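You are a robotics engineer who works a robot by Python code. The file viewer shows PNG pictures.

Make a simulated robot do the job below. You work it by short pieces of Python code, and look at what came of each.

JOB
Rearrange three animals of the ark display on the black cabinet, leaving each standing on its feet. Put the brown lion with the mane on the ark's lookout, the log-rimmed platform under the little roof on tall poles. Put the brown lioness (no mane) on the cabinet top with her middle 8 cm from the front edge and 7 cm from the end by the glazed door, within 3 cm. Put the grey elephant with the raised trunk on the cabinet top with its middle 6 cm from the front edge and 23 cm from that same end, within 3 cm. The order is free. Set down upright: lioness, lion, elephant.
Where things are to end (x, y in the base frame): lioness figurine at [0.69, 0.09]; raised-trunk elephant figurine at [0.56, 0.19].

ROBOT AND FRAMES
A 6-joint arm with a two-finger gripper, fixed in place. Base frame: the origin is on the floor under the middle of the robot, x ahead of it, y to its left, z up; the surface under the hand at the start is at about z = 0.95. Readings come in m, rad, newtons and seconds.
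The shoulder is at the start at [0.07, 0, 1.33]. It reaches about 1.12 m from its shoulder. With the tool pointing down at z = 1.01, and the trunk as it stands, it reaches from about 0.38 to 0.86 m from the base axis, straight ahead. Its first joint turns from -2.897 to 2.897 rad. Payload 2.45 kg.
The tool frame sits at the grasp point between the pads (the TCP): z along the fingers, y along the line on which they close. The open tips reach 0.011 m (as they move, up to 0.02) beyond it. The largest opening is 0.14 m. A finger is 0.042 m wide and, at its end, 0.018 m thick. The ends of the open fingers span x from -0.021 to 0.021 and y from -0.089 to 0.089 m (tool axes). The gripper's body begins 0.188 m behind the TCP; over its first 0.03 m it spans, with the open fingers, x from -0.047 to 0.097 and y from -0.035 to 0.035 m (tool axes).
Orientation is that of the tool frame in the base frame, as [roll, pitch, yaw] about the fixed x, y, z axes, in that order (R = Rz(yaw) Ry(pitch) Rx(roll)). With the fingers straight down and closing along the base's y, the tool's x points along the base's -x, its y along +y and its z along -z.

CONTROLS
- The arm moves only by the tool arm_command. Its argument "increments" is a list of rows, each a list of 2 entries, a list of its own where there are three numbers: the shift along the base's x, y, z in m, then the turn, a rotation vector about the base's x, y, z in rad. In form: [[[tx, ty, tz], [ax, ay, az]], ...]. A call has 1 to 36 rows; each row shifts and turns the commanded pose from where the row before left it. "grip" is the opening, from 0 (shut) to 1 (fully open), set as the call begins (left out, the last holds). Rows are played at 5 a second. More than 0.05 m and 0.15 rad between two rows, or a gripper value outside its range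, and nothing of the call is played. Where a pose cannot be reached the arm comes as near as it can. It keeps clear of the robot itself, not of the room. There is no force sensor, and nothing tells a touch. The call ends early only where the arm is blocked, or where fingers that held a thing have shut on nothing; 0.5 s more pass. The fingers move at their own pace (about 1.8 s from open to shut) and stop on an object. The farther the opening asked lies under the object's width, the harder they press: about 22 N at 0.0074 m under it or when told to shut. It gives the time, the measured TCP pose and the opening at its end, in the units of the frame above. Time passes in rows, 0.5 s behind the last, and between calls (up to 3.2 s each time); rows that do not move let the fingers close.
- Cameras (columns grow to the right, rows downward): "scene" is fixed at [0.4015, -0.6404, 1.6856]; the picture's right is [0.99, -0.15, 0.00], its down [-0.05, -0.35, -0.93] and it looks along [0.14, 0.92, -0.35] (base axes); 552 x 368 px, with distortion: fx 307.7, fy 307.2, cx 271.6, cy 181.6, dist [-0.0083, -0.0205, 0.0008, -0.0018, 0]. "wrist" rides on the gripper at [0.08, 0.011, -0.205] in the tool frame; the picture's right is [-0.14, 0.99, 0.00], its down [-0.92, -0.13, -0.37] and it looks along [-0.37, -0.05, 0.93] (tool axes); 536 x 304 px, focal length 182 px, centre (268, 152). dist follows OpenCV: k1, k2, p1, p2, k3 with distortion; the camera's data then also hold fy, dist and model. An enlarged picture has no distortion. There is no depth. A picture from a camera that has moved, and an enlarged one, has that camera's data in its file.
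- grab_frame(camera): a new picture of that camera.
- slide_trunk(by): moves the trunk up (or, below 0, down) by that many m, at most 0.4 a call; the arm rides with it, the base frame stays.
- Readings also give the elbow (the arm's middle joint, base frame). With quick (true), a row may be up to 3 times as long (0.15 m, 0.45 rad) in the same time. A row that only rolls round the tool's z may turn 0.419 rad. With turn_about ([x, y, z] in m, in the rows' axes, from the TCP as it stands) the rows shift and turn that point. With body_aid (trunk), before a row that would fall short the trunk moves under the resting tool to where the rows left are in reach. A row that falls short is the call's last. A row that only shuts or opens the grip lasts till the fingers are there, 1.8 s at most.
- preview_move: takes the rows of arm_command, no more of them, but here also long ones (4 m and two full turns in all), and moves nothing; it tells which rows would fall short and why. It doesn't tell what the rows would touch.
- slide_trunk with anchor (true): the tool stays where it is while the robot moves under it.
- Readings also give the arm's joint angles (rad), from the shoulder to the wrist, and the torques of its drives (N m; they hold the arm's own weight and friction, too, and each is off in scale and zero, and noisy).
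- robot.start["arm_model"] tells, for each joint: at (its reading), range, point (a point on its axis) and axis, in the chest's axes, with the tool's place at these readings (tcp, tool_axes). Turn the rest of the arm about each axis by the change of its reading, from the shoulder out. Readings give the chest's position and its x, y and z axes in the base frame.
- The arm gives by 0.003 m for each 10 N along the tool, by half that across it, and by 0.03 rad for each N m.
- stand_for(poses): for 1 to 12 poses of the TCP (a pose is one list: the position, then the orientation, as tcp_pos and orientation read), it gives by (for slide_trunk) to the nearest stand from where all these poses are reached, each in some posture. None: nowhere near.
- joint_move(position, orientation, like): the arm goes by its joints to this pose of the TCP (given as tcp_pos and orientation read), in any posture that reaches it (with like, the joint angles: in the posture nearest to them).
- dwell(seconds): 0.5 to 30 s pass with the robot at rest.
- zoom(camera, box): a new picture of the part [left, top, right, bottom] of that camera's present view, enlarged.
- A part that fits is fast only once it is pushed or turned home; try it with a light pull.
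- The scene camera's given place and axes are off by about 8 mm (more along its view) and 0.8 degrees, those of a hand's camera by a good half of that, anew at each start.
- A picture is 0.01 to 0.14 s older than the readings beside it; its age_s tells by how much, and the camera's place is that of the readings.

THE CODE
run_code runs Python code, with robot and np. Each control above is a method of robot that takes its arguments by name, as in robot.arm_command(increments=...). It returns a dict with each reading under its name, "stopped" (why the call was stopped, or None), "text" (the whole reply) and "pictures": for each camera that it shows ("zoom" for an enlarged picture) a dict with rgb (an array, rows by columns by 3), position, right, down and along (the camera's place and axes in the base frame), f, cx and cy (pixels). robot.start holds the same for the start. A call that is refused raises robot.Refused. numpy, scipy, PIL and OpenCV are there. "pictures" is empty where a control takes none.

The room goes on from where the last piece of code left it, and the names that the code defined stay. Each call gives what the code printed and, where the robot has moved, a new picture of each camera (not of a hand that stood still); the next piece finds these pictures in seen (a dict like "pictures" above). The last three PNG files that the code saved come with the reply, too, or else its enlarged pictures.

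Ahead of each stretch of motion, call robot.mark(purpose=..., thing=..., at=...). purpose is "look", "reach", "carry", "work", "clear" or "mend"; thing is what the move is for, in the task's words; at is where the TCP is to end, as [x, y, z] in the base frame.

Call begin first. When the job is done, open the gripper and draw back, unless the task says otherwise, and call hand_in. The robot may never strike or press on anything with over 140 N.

Request:
begin()

```text
The code runs in /workdir/runs/start0.
clock: 0.0
tcp_pos: [0.4623, 0.3555, 1.4479]
orientation: [-3.141, 0.001, -3.142]
grip_width: 0.1399
joint angles: [-0.735, 0.26, 0.0, 1.295, 0.0, 1.587, 0.735]
joint torques: [-0.67, -19.47, 0.77, -8.59, -0.14, 0.23, -0.06]
elbow: [0.1767, 0.0966, 1.7214]
trunk travel left (down, up): [-0.14, 0.09]
chest position: [0.04, -0.0012, 1.3305]
chest axes: [[1.0, 0.0004, 0.0], [-0.0004, 1.0, 0.0], [0.0, 0.0, 1.0]]
at 0 s; pictures: scene, wrist
```

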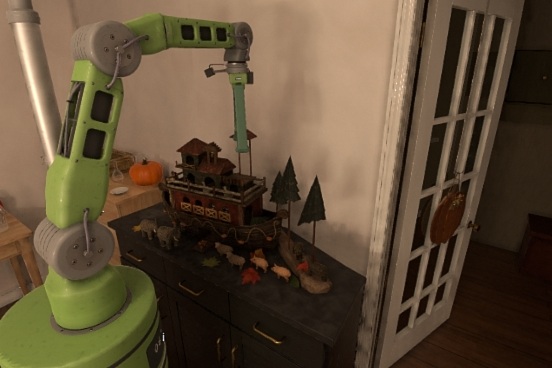

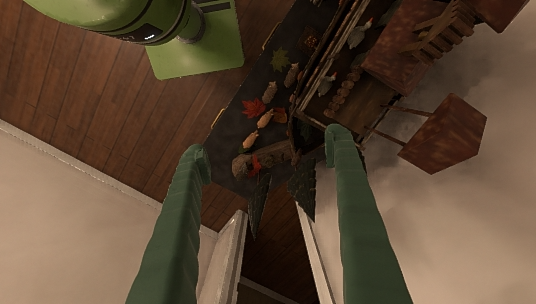

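```python
print(robot.start.keys())
print(robot.start['text'])
print(robot.start['arm_model'])
for k,v in robot.start['pictures'].items():
    print(k,{a:b for a,b in v.items() if a!='rgb'})
z1=robot.zoom(camera='scene',box=[120,110,360,310])
z2=robot.zoom(camera='scene',box=[200,225,320,305])
z3=robot.zoom(camera='scene',box=[120,195,225,265])
print(z1['text'])
```

```text
dict_keys(['stopped', 'text', 'clock', 'tcp_pos', 'orientation', 'grip_width', 'joint angles', 'joint torques', 'elbow', 'trunk travel left (down, up)', 'chest position', 'chest axes', 'pictures', 'arm_model'])
clock: 0.0
tcp_pos: [0.4623, 0.3555, 1.4479]
orientation: [-3.141, 0.001, -3.142]
grip_width: 0.1399
joint angles: [-0.735, 0.26, 0.0, 1.295, 0.0, 1.587, 0.735]
joint torques: [-0.67, -19.47, 0.77, -8.59, -0.14, 0.23, -0.06]
elbow: [0.1767, 0.0966, 1.7214]
trunk travel left (down, up): [-0.14, 0.09]
chest position: [0.04, -0.0012, 1.3305]
chest axes: [[1.0, 0.0004, 0.0], [-0.0004, 1.0, 0.0], [0.0, 0.0, 1.0]]
{'at': [-0.73443, 0.25936, 0.0, 1.29556, 0.0, 1.58685, 0.73409], 'range': [[-2.86234, 2.86234], [-1.46608, 2.05949], [0.0, 0.0], [0.03491, 2.56563], [-2.86234, 2.86234], [-2.00713, 2.00713], [-3.00197, 3.00197]], 'point': [[0.03, 0.0, -0.175], [0.03, 0.0, 0.0], [0.0537, 0.0215, 0.1206], [0.1379, 0.0974, 0.3918], [0.2286, 0.1794, 0.4338], [0.4224, 0.3543, 0.438], [0.4224, 0.3543, 0.368]], 'axis': [[0.0, 0.0, -1.0], [-0.6702, 0.7422, 0.0], [0.0, 0.0, 0.0], [-0.6702, 0.7422, 0.0], [0.7421, 0.6701, 0.016], [-0.6702, 0.7422, -0.0001], [0.0001, 0.0, -1.0]], 'slides': [False, False, False, False, False, False, False], 'tcp': [0.4224, 0.3543, 0.118], 'tool_axes': [[-1.0, -0.0004, -0.0001], [-0.0004, 1.0, 0.0], [0.0001, 0.0, -1.0]]}
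scene {'position': array([ 0.4015, -0.6404,  1.6856]), 'right': array([ 0.9882, -0.1535,  0.    ]), 'down': array([-0.0545, -0.3507, -0.9349]), 'along': array([ 0.1435,  0.9238, -0.3549]), 'f': 307.7, 'cx': 271.6, 'cy': 181.6, 'fy': 307.2, 'dist': array([-0.0083, -0.0205,  0.0008, -0.0018,  0.    ]), 'model': 'radial', 'age_s': 0.028}
wrist {'position': array([0.3811, 0.3655, 1.6529]), 'right': array([ 1.377e-01,  9.905e-01, -2.000e-04]), 'down': array([ 0.9204, -0.1278,  0.3694]), 'along': array([ 0.3658, -0.0511, -0.9293]), 'f': 181.6, 'cx': 268.0, 'cy': 152.0, 'age_s': 0.032}
1.85 times; it has an f, cx and cy of its own
at 0 s; pictures: 002_zoom.png, 003_zoom.png, 004_zoom.png
```

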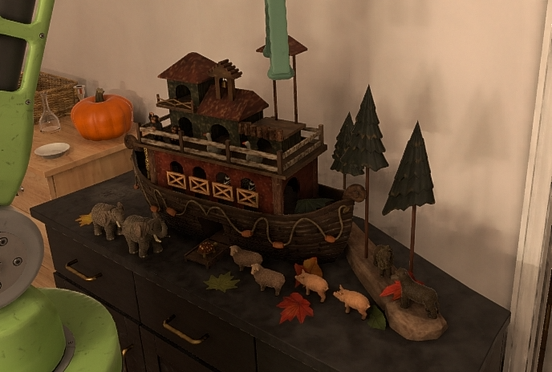

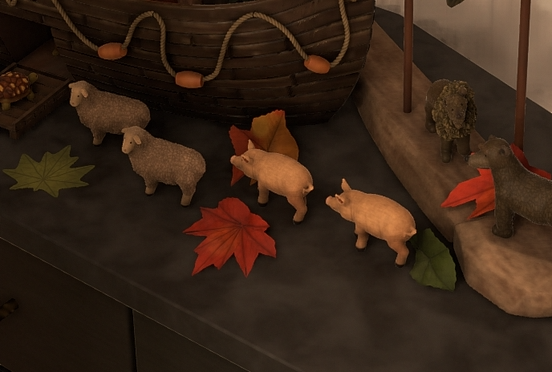

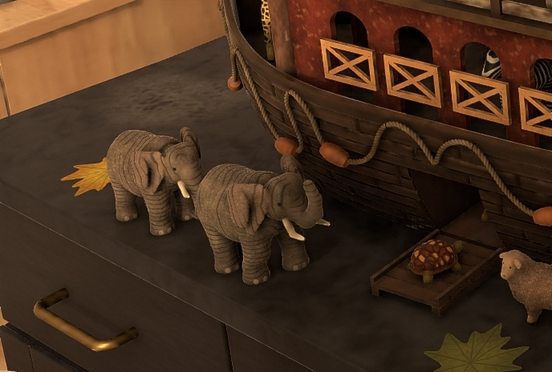

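```python
import cv2
from PIL import Image
from scipy.spatial.transform import Rotation as Rot
def show(p,name,scale=2,gamma=0.6):
    a=p['rgb'] if isinstance(p,dict) else p
    a=(255*(a/255.)**gamma).astype(np.uint8)
    a=cv2.resize(a,None,fx=scale,fy=scale,interpolation=cv2.INTER_CUBIC)
    Image.fromarray(a).save(name)
def zm(cam,box,name=None,scale=2,gamma=0.6):
    p=robot.zoom(camera=cam,box=box)['pictures']['zoom']
    if name: show(p,name,scale,gamma)
    return p
A=zm('scene',[270,240,342,288],'a.png')
B=zm('scene',[128,212,188,252],'b.png')
C=zm('scene',[195,115,315,215],'c.png')
for p in (A,B,C): print({a:b for a,b in p.items() if a!='rgb'},p['rgb'].shape)
```

```text
{'position': array([ 0.4015, -0.6404,  1.6856]), 'right': array([ 0.9882, -0.1535,  0.    ]), 'down': array([-0.0545, -0.3507, -0.9349]), 'along': array([ 0.1435,  0.9238, -0.3549]), 'f': 2351.9, 'cx': 11.9, 'cy': -445.5, 'age_s': 0.028} (372, 552, 3)
{'position': array([ 0.4015, -0.6404,  1.6856]), 'right': array([ 0.9882, -0.1535,  0.    ]), 'down': array([-0.0545, -0.3507, -0.9349]), 'along': array([ 0.1435,  0.9238, -0.3549]), 'f': 2825.1, 'cx': 1318.8, 'cy': -277.7, 'age_s': 0.028} (372, 552, 3)
{'position': array([ 0.4015, -0.6404,  1.6856]), 'right': array([ 0.9882, -0.1535,  0.    ]), 'down': array([-0.0545, -0.3507, -0.9349]), 'along': array([ 0.1435,  0.9238, -0.3549]), 'f': 1141.9, 'cx': 337.3, 'cy': 247.9, 'age_s': 0.028} (372, 552, 3)
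at 0 s; pictures: a.png, b.png, c.png
```

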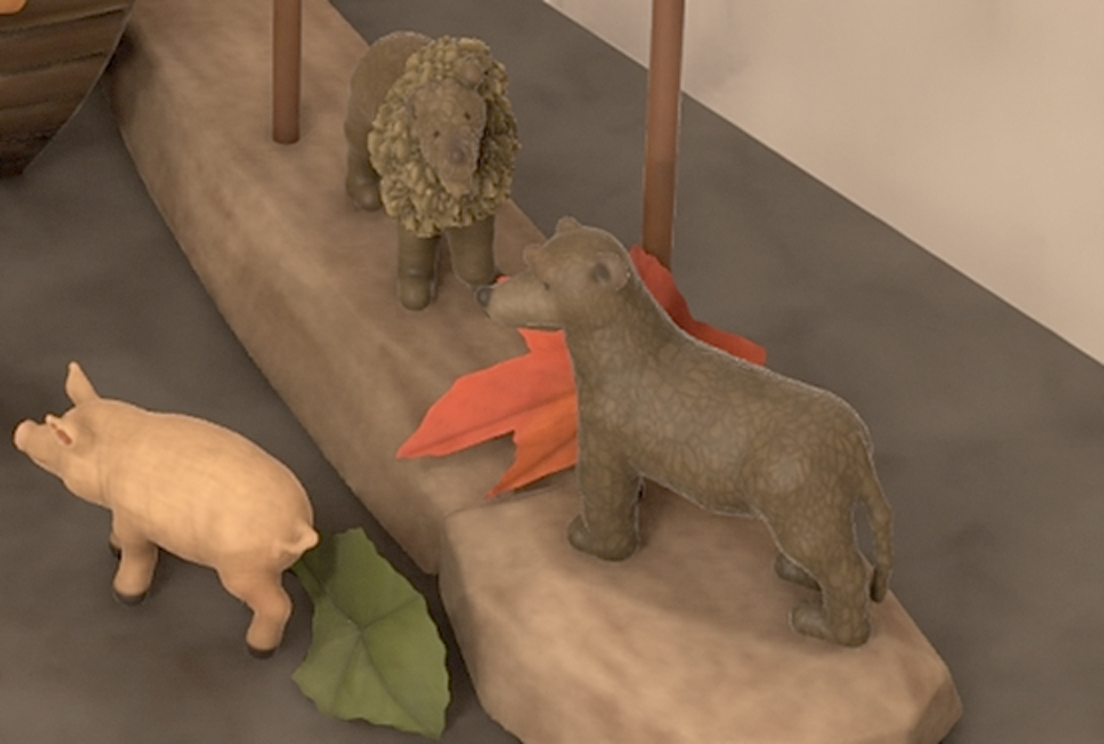

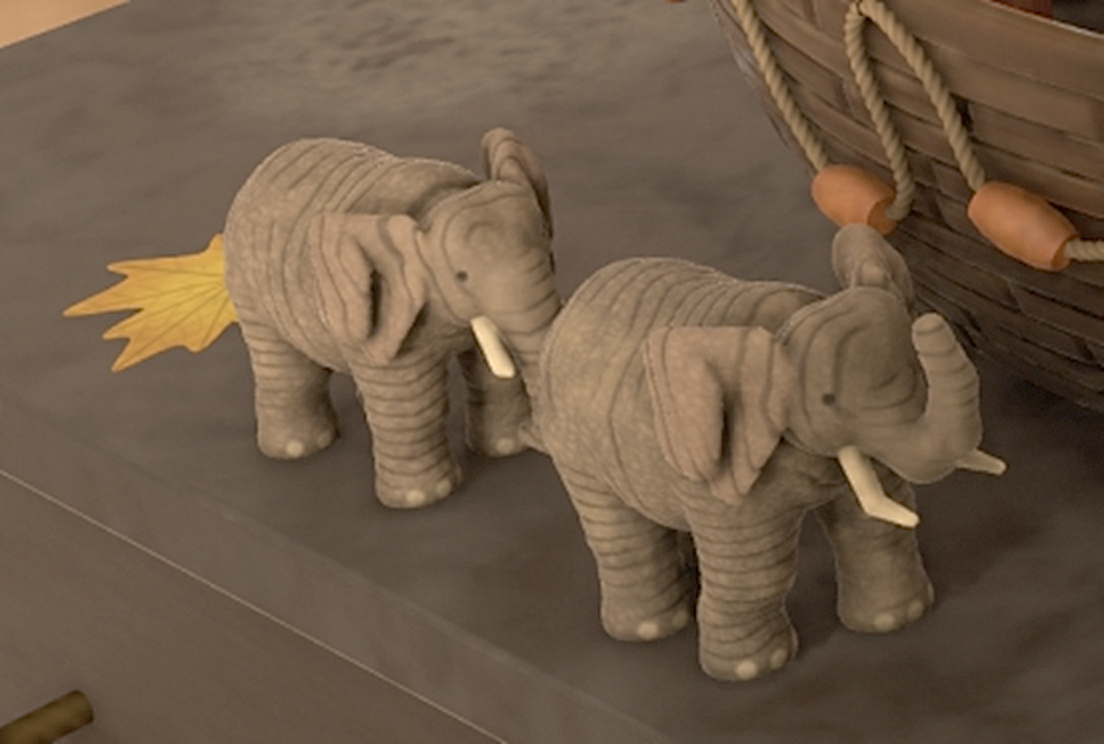

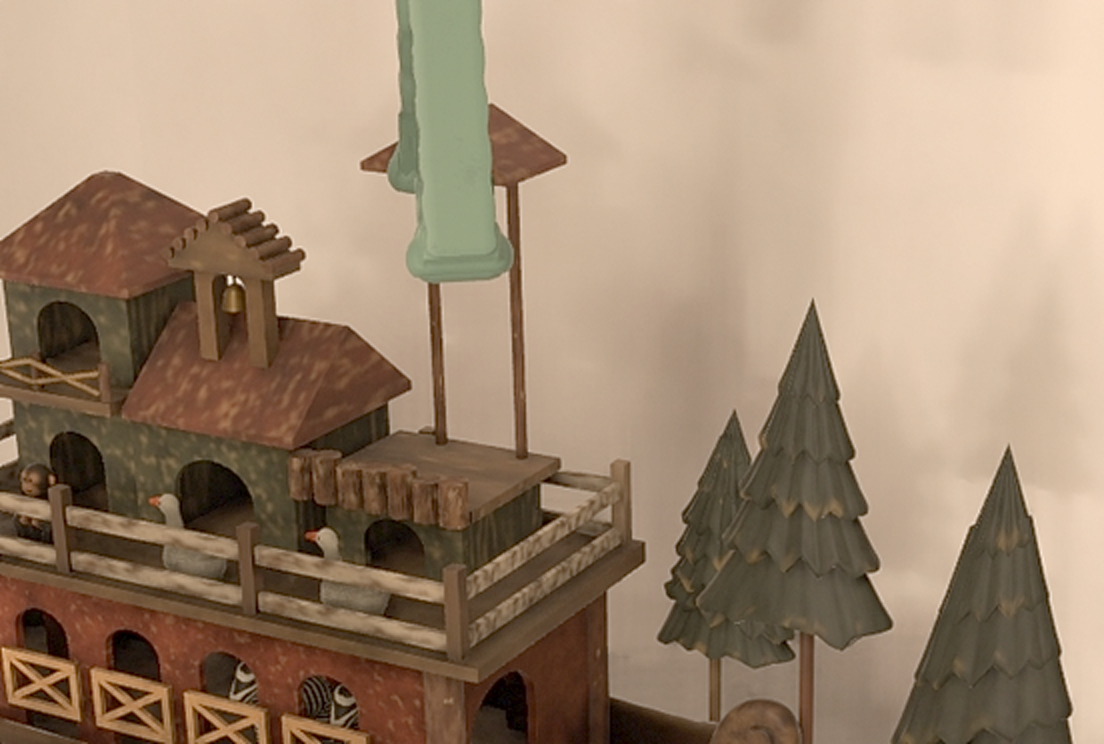

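```python
W1=zm('wrist',[220,130,340,198+20],'a.png')
W2=zm('wrist',[290,30,500,190],'b.png')
W3=zm('wrist',[180,0,420,250],'c.png')
for p in (W1,W2,W3): print({a:b for a,b in p.items() if a!='rgb'},p['rgb'].shape)
```

```text
{'position': array([0.3811, 0.3655, 1.6529]), 'right': array([ 1.377e-01,  9.905e-01, -2.000e-04]), 'down': array([ 0.9204, -0.1278,  0.3694]), 'along': array([ 0.3658, -0.0511, -0.9293]), 'f': 627.4, 'cx': 226.5, 'cy': 76.0, 'age_s': 0.032} (304, 536, 3)
{'position': array([0.3811, 0.3655, 1.6529]), 'right': array([ 1.377e-01,  9.905e-01, -2.000e-04]), 'down': array([ 0.9204, -0.1278,  0.3694]), 'along': array([ 0.3658, -0.0511, -0.9293]), 'f': 345.1, 'cx': 26.8, 'cy': 231.8, 'age_s': 0.032} (304, 536, 3)
{'position': array([0.3811, 0.3655, 1.6529]), 'right': array([ 1.377e-01,  9.905e-01, -2.000e-04]), 'down': array([ 0.9204, -0.1278,  0.3694]), 'along': array([ 0.3658, -0.0511, -0.9293]), 'f': 220.9, 'cx': 229.1, 'cy': 184.8, 'age_s': 0.032} (304, 536, 3)
at 0 s; pictures: a.png, b.png, c.png
```

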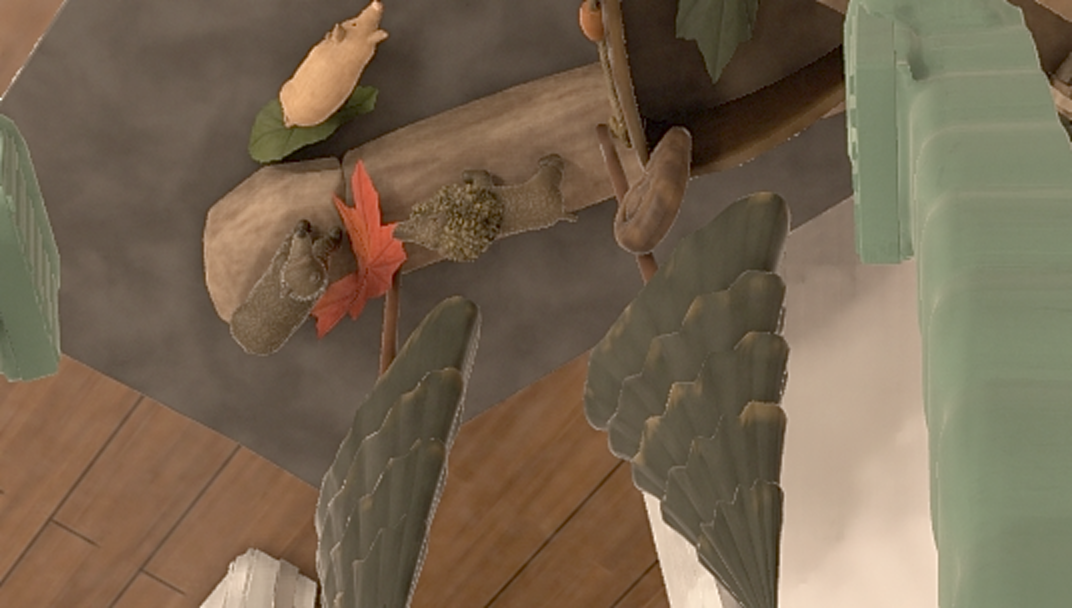

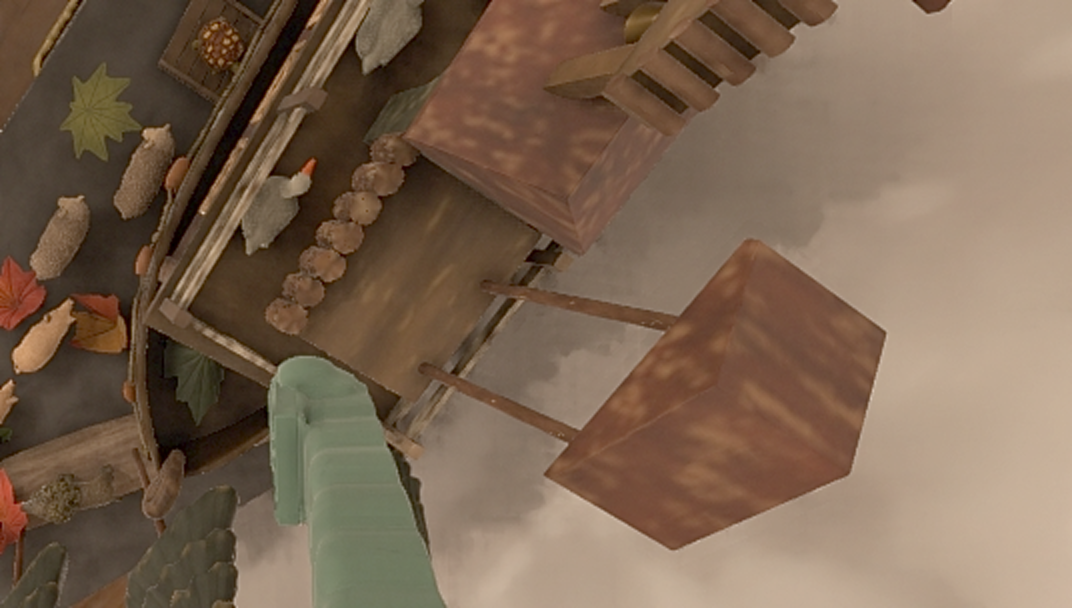

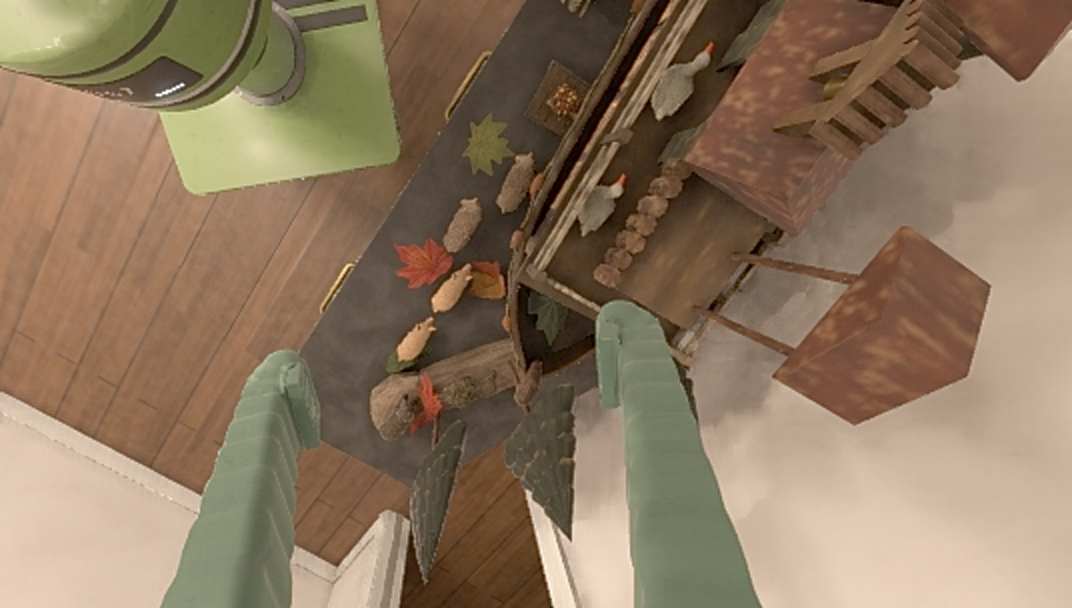

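```python
def ray(p,u,v,s=2):
    u=(u+0.5)/s-0.5; v=(v+0.5)/s-0.5
    d=p['along']+p['right']*(u-p['cx'])/p['f']+p['down']*(v-p['cy'])/p.get('fy',p['f'])
    return np.array(p['position']),d/np.linalg.norm(d)
def tri(*rs):
    M=np.zeros((3,3));b=np.zeros(3)
    for o,d in rs:
        P=np.eye(3)-np.outer(d,d);M+=P;b+=P@o
    x=np.linalg.solve(M,b)
    return x,[np.linalg.norm(np.cross(x-o,d)) for o,d in rs]
def onz(r,z):
    o,d=r; return o+d*(z-o[2])/d[2]
def proj(p,X,s=2):
    X=np.asarray(X)-p['position']; z=X@p['along']
    return np.stack([(X@p['right']/z*p['f']+p['cx']+0.5)*s-0.5,(X@p['down']/z*p.get('fy',p['f'])+p['cy']+0.5)*s-0.5],-1)
np.set_printoptions(precision=4,suppress=True,linewidth=150)
L={'lioness nose':((A,484,296),(W1,303,228)),'lion nose':((A,457,157),(W1,396,232)),'pig snout':((A,20,437),(W1,378,6)),'pig tail':((A,312,540),(W1,287,124)),'leaf tip':((A,398,457),(W1,360,160)),
'poleL':((C,441,443),(W2,485,287)),'poleR':((C,521,457),(W2,423,369)),'apex':((C,493,104),(W2,718,385)),'tree mid':((C,813,299),(W3,570,540)),'tree R':((C,1008,445),(W3,425,583)),
'goose beak':((C,306,536),(W2,313,160)),'post':((C,455,568),(W2,174,314)),'log R':((C,453,482),(W2,286,316)),'roof corner':((C,294,446),(W2,405,137)),'roof ridge':((C,346,326),(W2,570,200))}
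for k,v in L.items():
    x,e=tri(*[ray(*a) for a in v]);print(k,x,np.round(e,4))
D=zm('scene',[250,250,380,340],'a.png')
E=zm('scene',[225,160,279,196],'b.png')
F=zm('scene',[255,150,345,300],'c.png')
```

```text
lioness nose [0.6485 0.2471 1.0476] [0.0024 0.0024]
lion nose [0.6546 0.2962 1.0527] [0.003 0.003]
pig snout [0.5499 0.2994 0.9817] [0.0036 0.0036]
pig tail [0.6084 0.2388 0.991 ] [0.0031 0.0031]
leaf tip [0.6377 0.2749 0.9843] [0.0035 0.0035]
poleL [0.4621 0.6008 1.2503] [0.0037 0.0037]
poleR [0.5051 0.5678 1.2515] [0.0038 0.0038]
apex [0.4791 0.5659 1.4454] [0.0131 0.0131]
tree mid [0.6365 0.4164 1.3814] [0.0035 0.0035]
tree R [0.6997 0.2895 1.3473] [0.0043 0.0043]
goose beak [0.3831 0.5104 1.2325] [0.0026 0.0026]
post [0.4564 0.4256 1.2443] [0.0014 0.0014]
log R [0.4605 0.4828 1.2694] [0.0021 0.0021]
roof corner [0.3788 0.5421 1.2726] [0.0022 0.0022]
roof ridge [0.4124 0.591  1.3249] [0.0044 0.0044]
at 0 s; pictures: a.png, b.png, c.png
```

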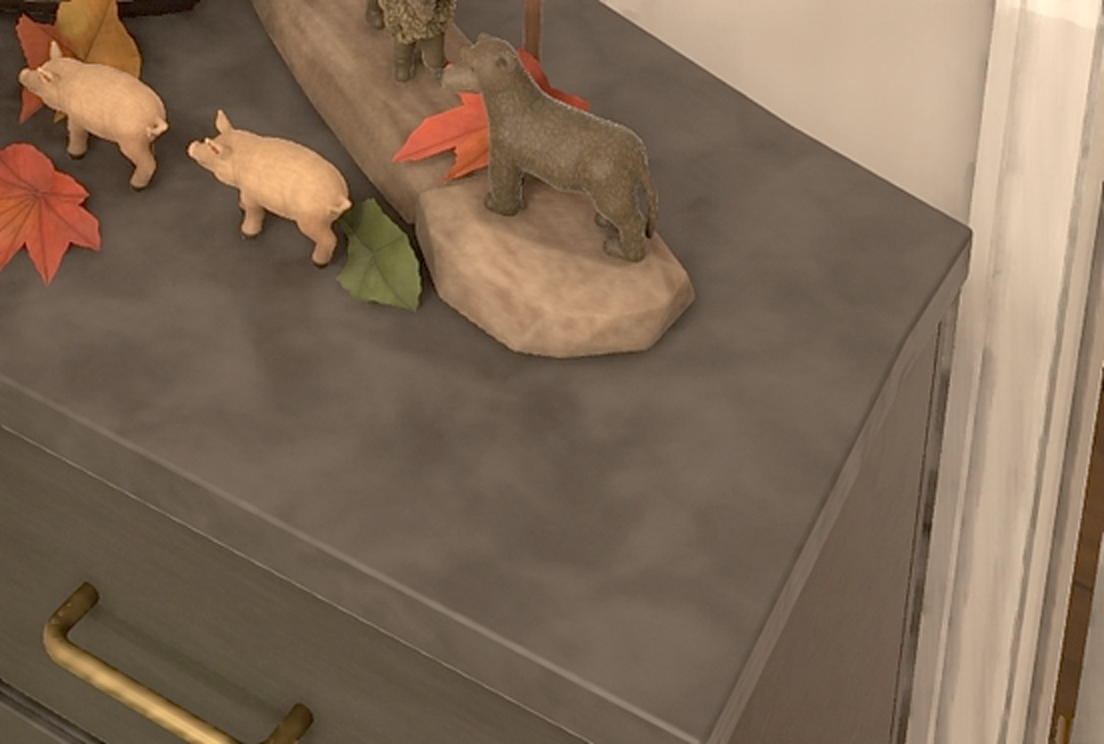

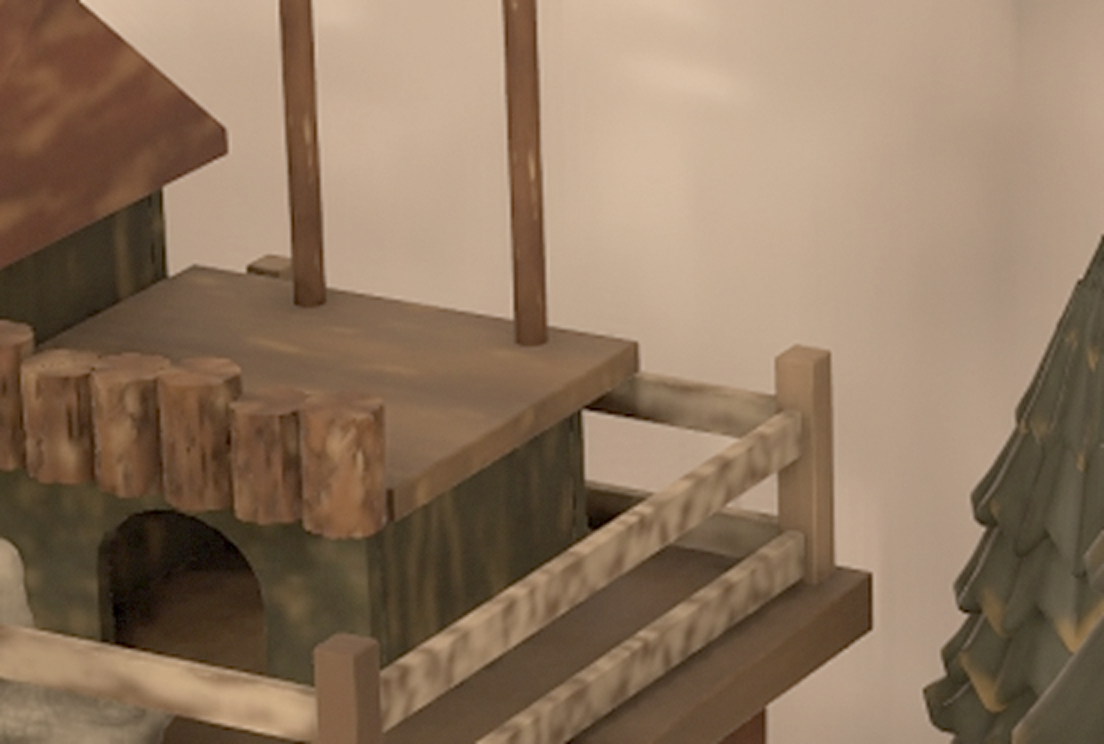

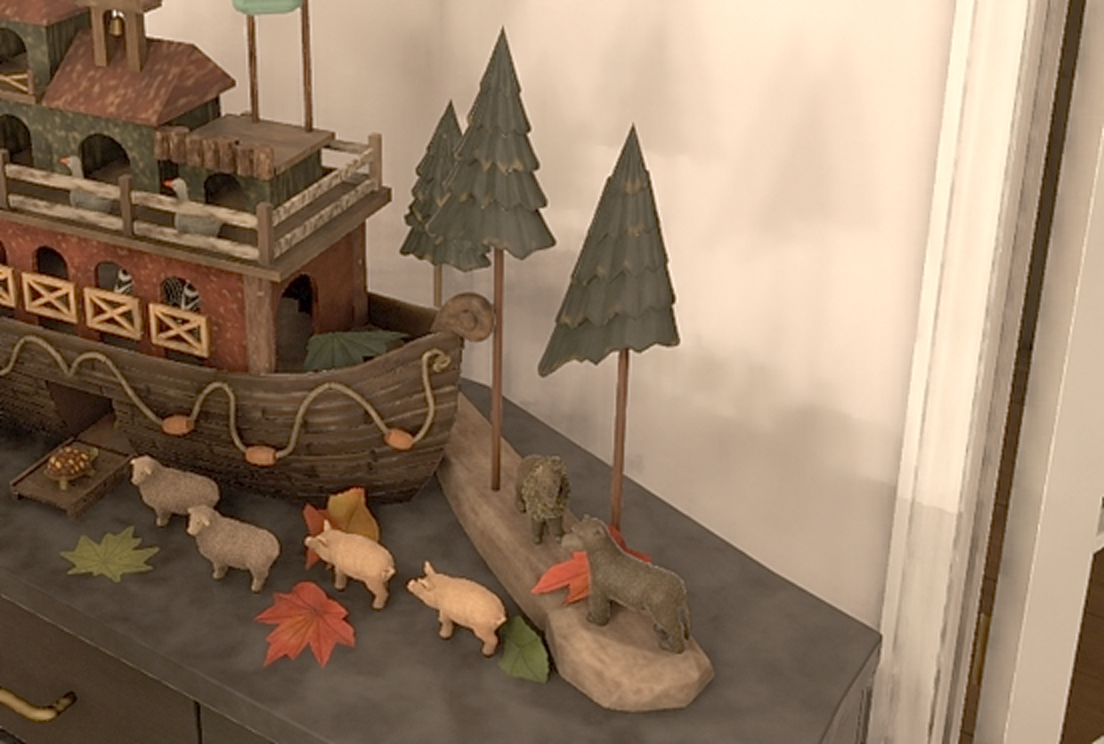

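```python
print('corner front',onz(ray(D,703,741),0.95),'corner back',onz(ray(D,970,230),0.95),'edge',onz(ray(D,0,378),0.95))
print('pig feet',onz(ray(A,262,655),0.95),onz(ray(A,130,602),0.95))
for n,uv in dict(e1=(648,630),e2=(748,665),e3=(885,615),o1=(297,447),o2=(417,495),o3=(503,440)).items(): print(n,onz(ray(B,*uv),0.95))
W4=zm('wrist',[235,140,300,180],'a.png')
W5=zm('wrist',[245,155,325,245],'b.png')
W6=zm('wrist',[280,0,370,50],'c.png')
for p in (W4,W5,W6): print({a:b for a,b in p.items() if a in('f','cx','cy')})
```

```text
corner front [ 0.6783 -0.0164  0.95  ] corner back [0.8912 0.229  0.95  ] edge [0.4506 0.2013 0.95  ]
pig feet [0.5965 0.2493 0.95  ] [0.5691 0.2731 0.95  ]
e1 [0.1131 0.567  0.95  ]
e2 [0.1388 0.548  0.95  ]
e3 [0.1676 0.5651 0.95  ]
o1 [0.0121 0.6667 0.95  ]
o2 [0.0465 0.6384 0.95  ]
o3 [0.0624 0.6623 0.95  ]
{'f': 1380.4, 'cx': 271.8, 'cy': 91.2}
{'f': 613.5, 'cx': 210.6, 'cy': -10.1}
{'f': 1081.7, 'cx': -71.5, 'cy': 905.2}
at 0 s; pictures: a.png, b.png, c.png
```

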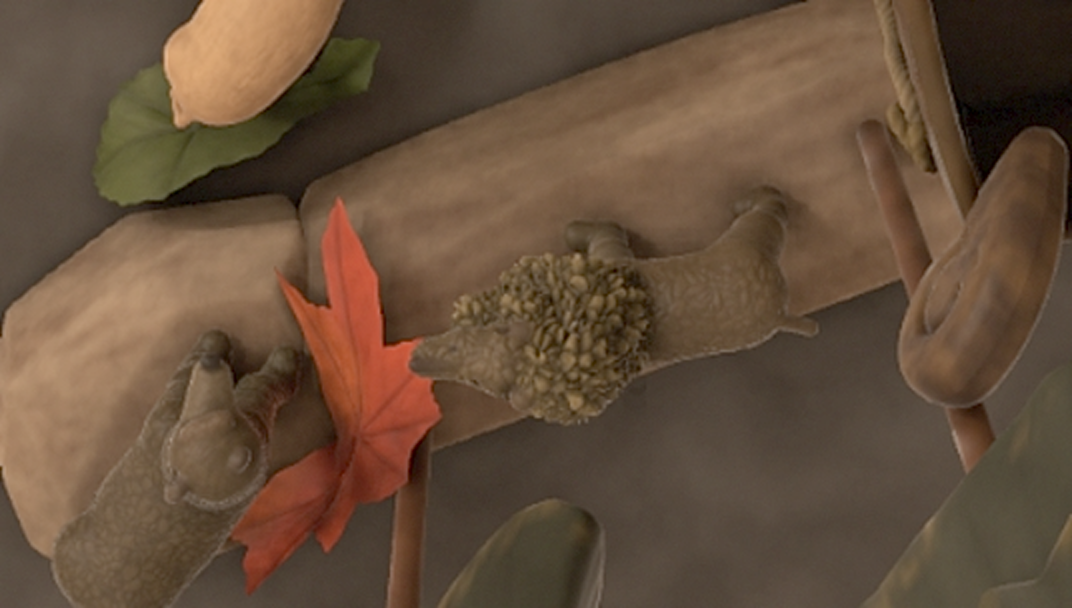

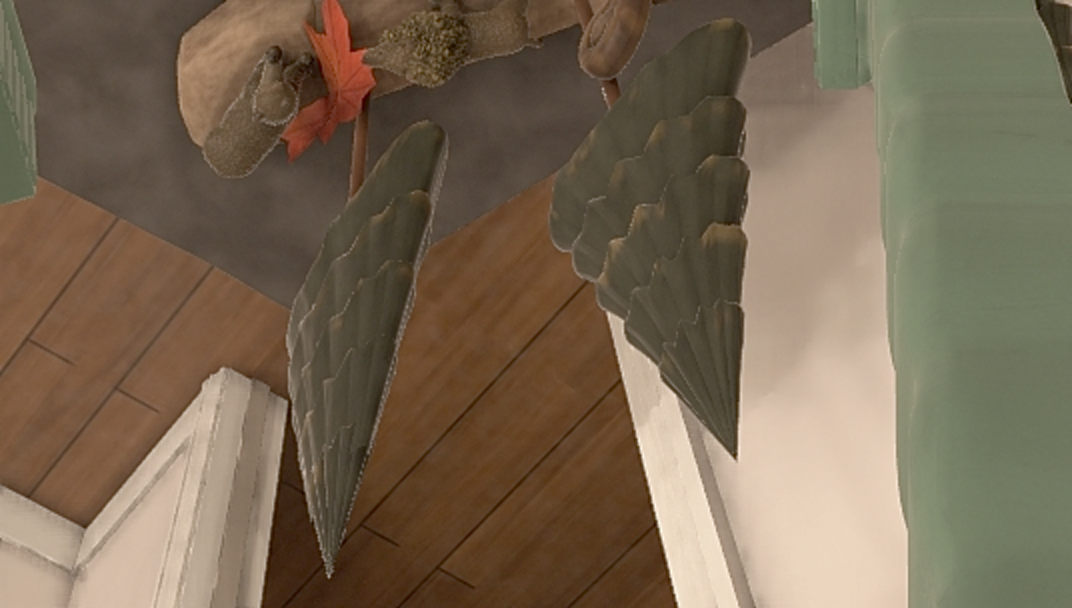

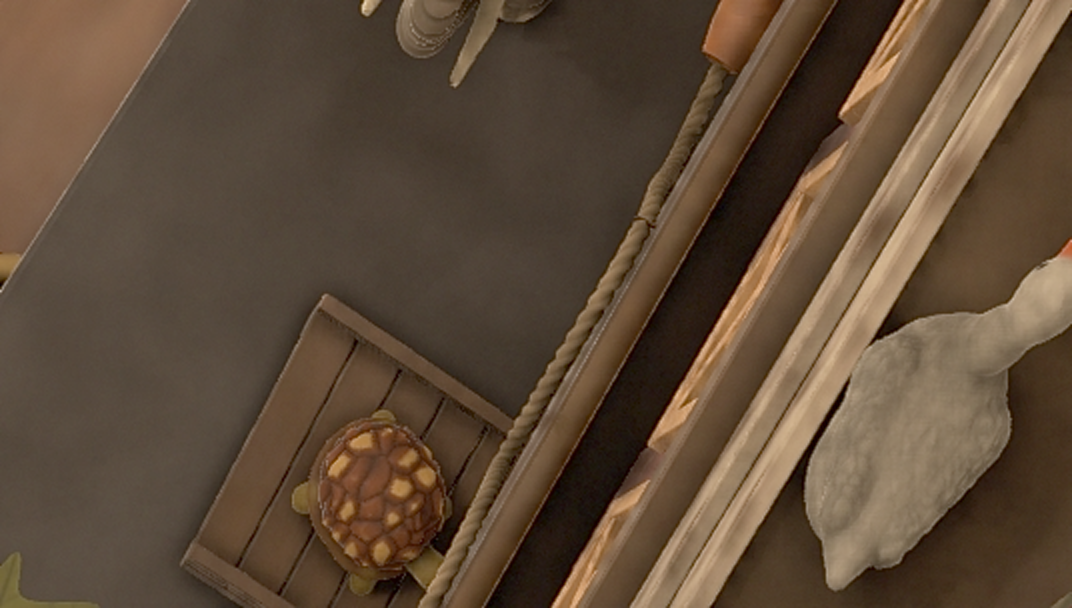

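```python
L={'treeR front':((F,541,373),(W5,432,125)),'treeM front':((C,698,612),(W5,730,22)),'treeM right':((C,891,625),(W5,556,235)),
'treeM base':((A,286,138),(W4,872,132)),'treeR tip':((C,1008,445),(W5,329,577)),'treeM tip':((C,813,299),(W5,736,459)),
'lion FR':((A,415,300),(W4,582,236)),'lion HR':((A,364,200),(W4,752,205)),'lion nose':((A,457,157),(W4,414,358)),
'lioness nose':((A,484,296),(W4,211,364)),'lioness FL toe':((A,577,535),(W4,212,340)),'leaf tip':((A,398,457),(W4,339,198)),'leaf tip2':((A,488,498),(W4,277,270)),
'scroll':((F,468,316),(W4,975,280)),'tusk L':((B,1003,467),(W6,455,85)),'tusk R':((B,917,521),(W6,365,14)),'trunk tip':((B,930,322),(W6,420,25)),
'roof c1':((C,566,158),(W2,675,548)),'roof c2':((C,362,165),(W2,750,240))}
for k,v in L.items():
    x,e=tri(*[ray(*a) for a in v]);print(k,x,np.round(e,4))
for z in (1.03,1.04,1.05):
    print(z,'lioness rump',onz(ray(W1,254,326),z),'scene',onz(ray(A,815,405),z),'lion back',onz(ray(W4,660,318),z),onz(ray(W4,770,305),z),onz(ray(A,395,45),z))
for z in (1.44,1.45,1.46,1.47,1.48):
    print(z,[onz(ray(W2,*uv),z) for uv in [(545,473),(675,548),(750,240),(885,333),(850,473)]])
```

```text
treeR front [0.6534 0.3318 1.1371] [0.004 0.004]
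treeM front [0.5895 0.4607 1.1982] [0.0052 0.0052]
treeM right [0.6711 0.3811 1.2183] [0.0013 0.0013]
treeM base [0.6391 0.4146 0.9831] [0.0031 0.0031]
treeR tip [0.7003 0.2897 1.3479] [0.0051 0.0051]
treeM tip [0.6374 0.4174 1.3818] [0.0044 0.0044]
lion FR [0.6565 0.3365 0.9844] [0.0037 0.0037]
lion HR [0.6536 0.3815 0.9846] [0.0039 0.0039]
lion nose [0.6543 0.2954 1.0532] [0.003 0.003]
lioness nose [0.6499 0.2462 1.0489] [0.0041 0.0041]
lioness FL toe [0.6712 0.2357 0.9878] [0.0037 0.0037]
leaf tip [0.6376 0.2751 0.9841] [0.0034 0.0034]
leaf tip2 [0.655  0.2557 0.9849] [0.0036 0.0036]
scroll [0.6133 0.4206 1.1418] [0.0017 0.0017]
tusk L [0.2043 0.5378 1.0029] [0.0013 0.0013]
tusk R [0.1875 0.5166 1.0031] [0.001 0.001]
trunk tip [0.2003 0.5177 1.0517] [0.0061 0.0061]
roof c1 [0.5346 0.5805 1.4194] [0.0044 0.0044]
roof c2 [0.4243 0.5882 1.4158] [0.0032 0.0032]
1.03 lioness rump [0.7153 0.205  1.03  ] scene [0.7169 0.2176 1.03  ] lion back [0.6659 0.3547 1.03  ] [0.6661 0.3821 1.03  ] [0.6567 0.3802 1.03  ]
1.04 lioness rump [0.7099 0.2076 1.04  ] scene [0.7121 0.2045 1.04  ] lion back [0.6613 0.3549 1.04  ] [0.6616 0.3818 1.04  ] [0.6528 0.3647 1.04  ]
1.05 lioness rump [0.7046 0.2102 1.05  ] scene [0.7073 0.1914 1.05  ] lion back [0.6567 0.3551 1.05  ] [0.657  0.3815 1.05  ] [0.6489 0.3491 1.05  ]
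1.44 [array([0.4906, 0.5156, 1.44  ]), array([0.5259, 0.5639, 1.44  ]), array([0.4228, 0.5662, 1.44  ]), array([0.4571, 0.6137, 1.44  ]), array([0.5046, 0.6163, 1.44  ])]
1.45 [array([0.4855, 0.5085, 1.45  ]), array([0.5191, 0.5546, 1.45  ]), array([0.4209, 0.5567, 1.45  ]), array([0.4535, 0.6021, 1.45  ]), array([0.4988, 0.6045, 1.45  ])]
1.46 [array([0.4803, 0.5015, 1.46  ]), array([0.5123, 0.5453, 1.46  ]), array([0.4189, 0.5473, 1.46  ]), array([0.4499, 0.5904, 1.46  ]), array([0.493 , 0.5927, 1.46  ])]
1.47 [array([0.4752, 0.4944, 1.47  ]), array([0.5055, 0.536 , 1.47  ]), array([0.417 , 0.5379, 1.47  ]), array([0.4464, 0.5787, 1.47  ]), array([0.4872, 0.581 , 1.47  ])]
1.48 [array([0.47  , 0.4874, 1.48  ]), array([0.4987, 0.5266, 1.48  ]), array([0.415 , 0.5285, 1.48  ]), array([0.4428, 0.5671, 1.48  ]), array([0.4814, 0.5692, 1.48  ])]
at 0 s; pictures: none, as the robot has not moved
```

```python
G1=zm('scene',[180,15,300,165],'a.png')
G2=zm('wrist',[110,110,430,304],'b.png')
G3=zm('wrist',[170,110,380,200],'c.png')
print(robot.stand_for(poses=[[0.69,0.22,1.03,3.1416,0,2.35],[0.14,0.57,1.0,3.1416,0,2.35]]))
```

```text
{'stopped': None, 'text': 'by: 0.0', 'by': 0.0, 'pictures': {}}
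at 0 s; pictures: scene, wrist, a.png, b.png, c.png
```

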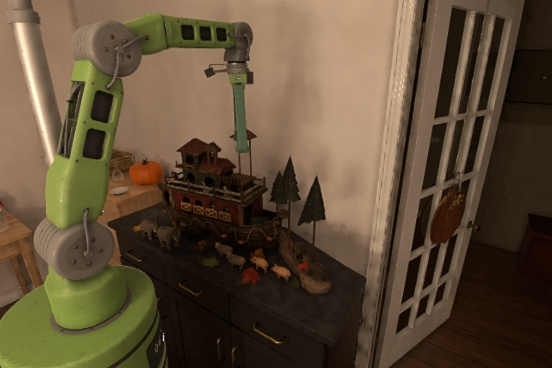

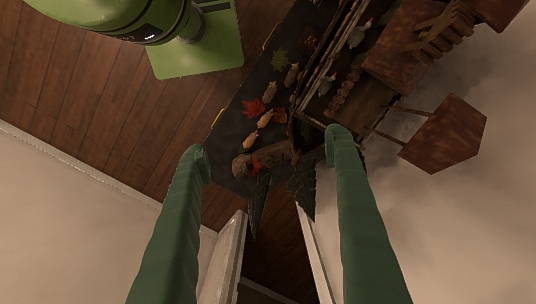

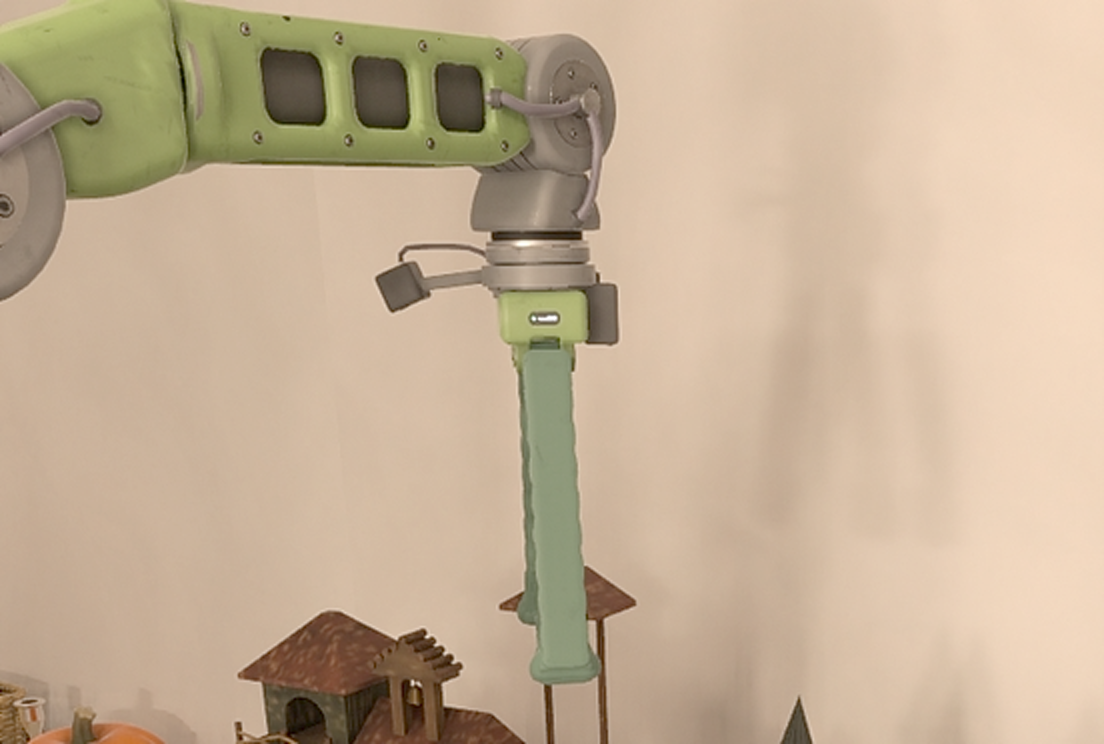

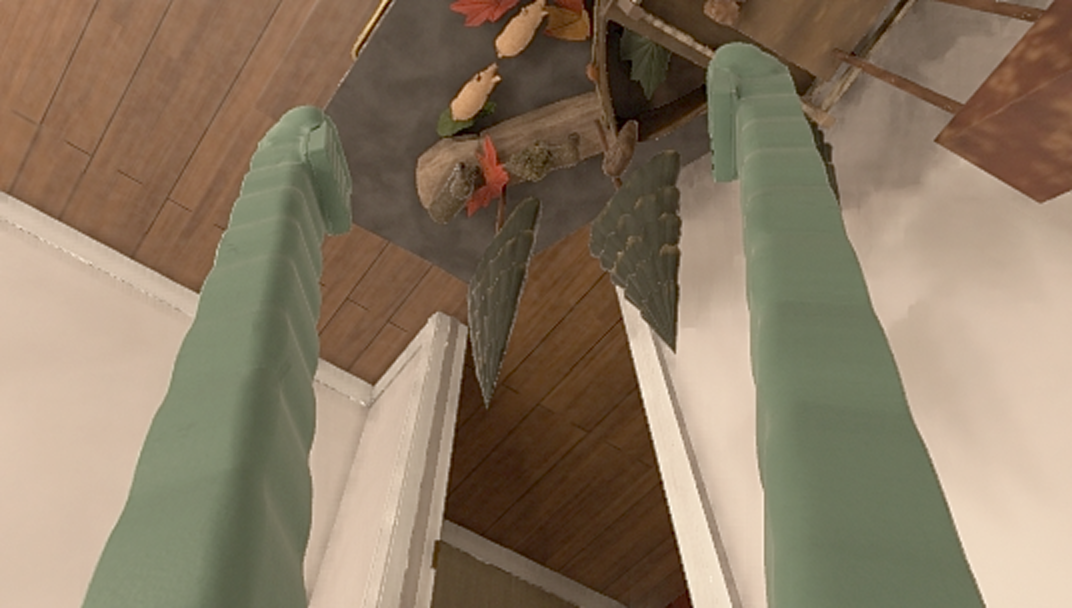

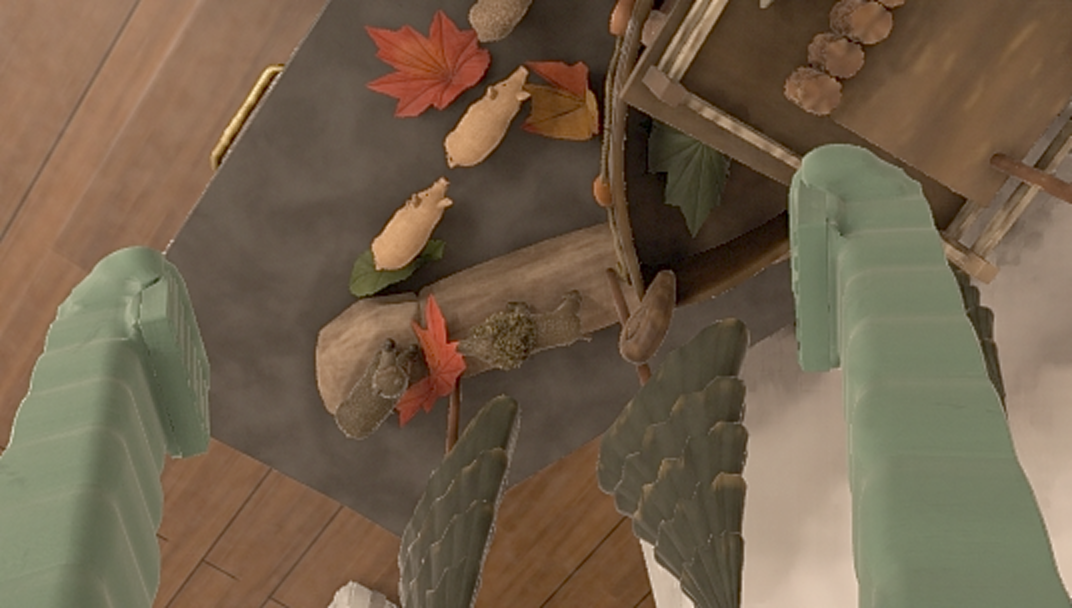

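```python
def onplane(r,p0,n):
    o,d=r;n=np.array(n,float);return o+d*((np.array(p0)-o)@n)/(d@n)
tR=np.array([0.70,0.29,1.348]);n=[0.68,0.73,0]
for uv in [(678,345),(623,350),(541,373),(617,530),(632,124)]: print(uv,onplane(ray(F,*uv),tR,n))
for z in (1.14,1.16,1.18): print(z,[onz(ray(W5,*uv),z) for uv in [(432,125),(345,207),(300,280),(290,340),(445,150)]])
print('lioness',[onz(ray(W5,*uv),1.03) for uv in [(204,150),(250,170),(218,176),(240,92),(285,128)]])
print('feet scene',[onz(ray(A,*uv),0.986) for uv in [(610,545),(838,632),(795,572)]], 'wrist',[onz(ray(W4,*uv),0.986) for uv in [(212,345),(283,360)]])
am=robot.start['arm_model']
def fk(q,chest=None):
    chest=np.array(robot.start['chest position']) if chest is None else np.array(chest)
    R=np.eye(3);t=np.zeros(3);pts=[]
    for i in range(7):
        p=np.array(am['point'][i]);pts.append(R@p+t+chest)
        a=np.array(am['axis'][i])
        if np.linalg.norm(a)<.5: continue
        Ri=Rot.from_rotvec(a/np.linalg.norm(a)*(q[i]-am['at'][i])).as_matrix()
        t=t+R@(p-Ri@p);R=R@Ri
    return R@np.array(am['tcp'])+t+chest,R@np.array(am['tool_axes']).T,np.array(pts)
print(fk(robot.start['joint angles']))
T1=zm('scene',[285,170,345,230],'a.png')
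T2=zm('scene',[258,150,318,235],'b.png')
W7=zm('wrist',[222,148,286,184],'c.png')
```

```text
(678, 345) [0.7295 0.2625 1.1881]
(623, 350) [0.6991 0.2909 1.1718]
(541, 373) [0.651  0.3357 1.1329]
(617, 530) [0.7014 0.2887 1.0216]
(632, 124) [0.6971 0.2927 1.3424]
1.14 [array([0.6564, 0.332 , 1.14  ]), array([0.6952, 0.2841, 1.14  ]), array([0.7338, 0.2551, 1.14  ]), array([0.769 , 0.2438, 1.14  ]), array([0.6706, 0.3363, 1.14  ])]
1.16 [array([0.6457, 0.3333, 1.16  ]), array([0.6829, 0.2873, 1.16  ]), array([0.72  , 0.2594, 1.16  ]), array([0.7538, 0.2485, 1.16  ]), array([0.6593, 0.3375, 1.16  ])]
1.18 [array([0.635 , 0.3346, 1.18  ]), array([0.6707, 0.2905, 1.18  ]), array([0.7063, 0.2637, 1.18  ]), array([0.7387, 0.2532, 1.18  ]), array([0.648 , 0.3386, 1.18  ])]
lioness [array([0.7135, 0.1921, 1.03  ]), array([0.7302, 0.2159, 1.03  ]), array([0.7316, 0.1967, 1.03  ]), array([0.6796, 0.2199, 1.03  ]), array([0.7058, 0.241 , 1.03  ])]
feet scene [array([0.6746, 0.2313, 0.986 ]), array([0.7173, 0.1935, 0.986 ]), array([0.7141, 0.2153, 0.986 ])] wrist [array([0.6774, 0.2349, 0.986 ]), array([0.6844, 0.2528, 0.986 ])]
(array([0.4623, 0.3534, 1.4484]), array([[-1.    , -0.0001, -0.0001],
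       [-0.0001,  1.    , -0.0002],
       [ 0.0001, -0.0002, -1.    ]]), array([[ 0.07  , -0.0012,  1.1555],
       [ 0.07  , -0.0012,  1.3305],
       [ 0.0937,  0.0204,  1.4511],
       [ 0.178 ,  0.0964,  1.7222],
       [ 0.2687,  0.1785,  1.7642],
       [ 0.4624,  0.3535,  1.7684],
       [ 0.4624,  0.3535,  1.6984]]))
at 0 s; pictures: a.png, b.png, c.png
```

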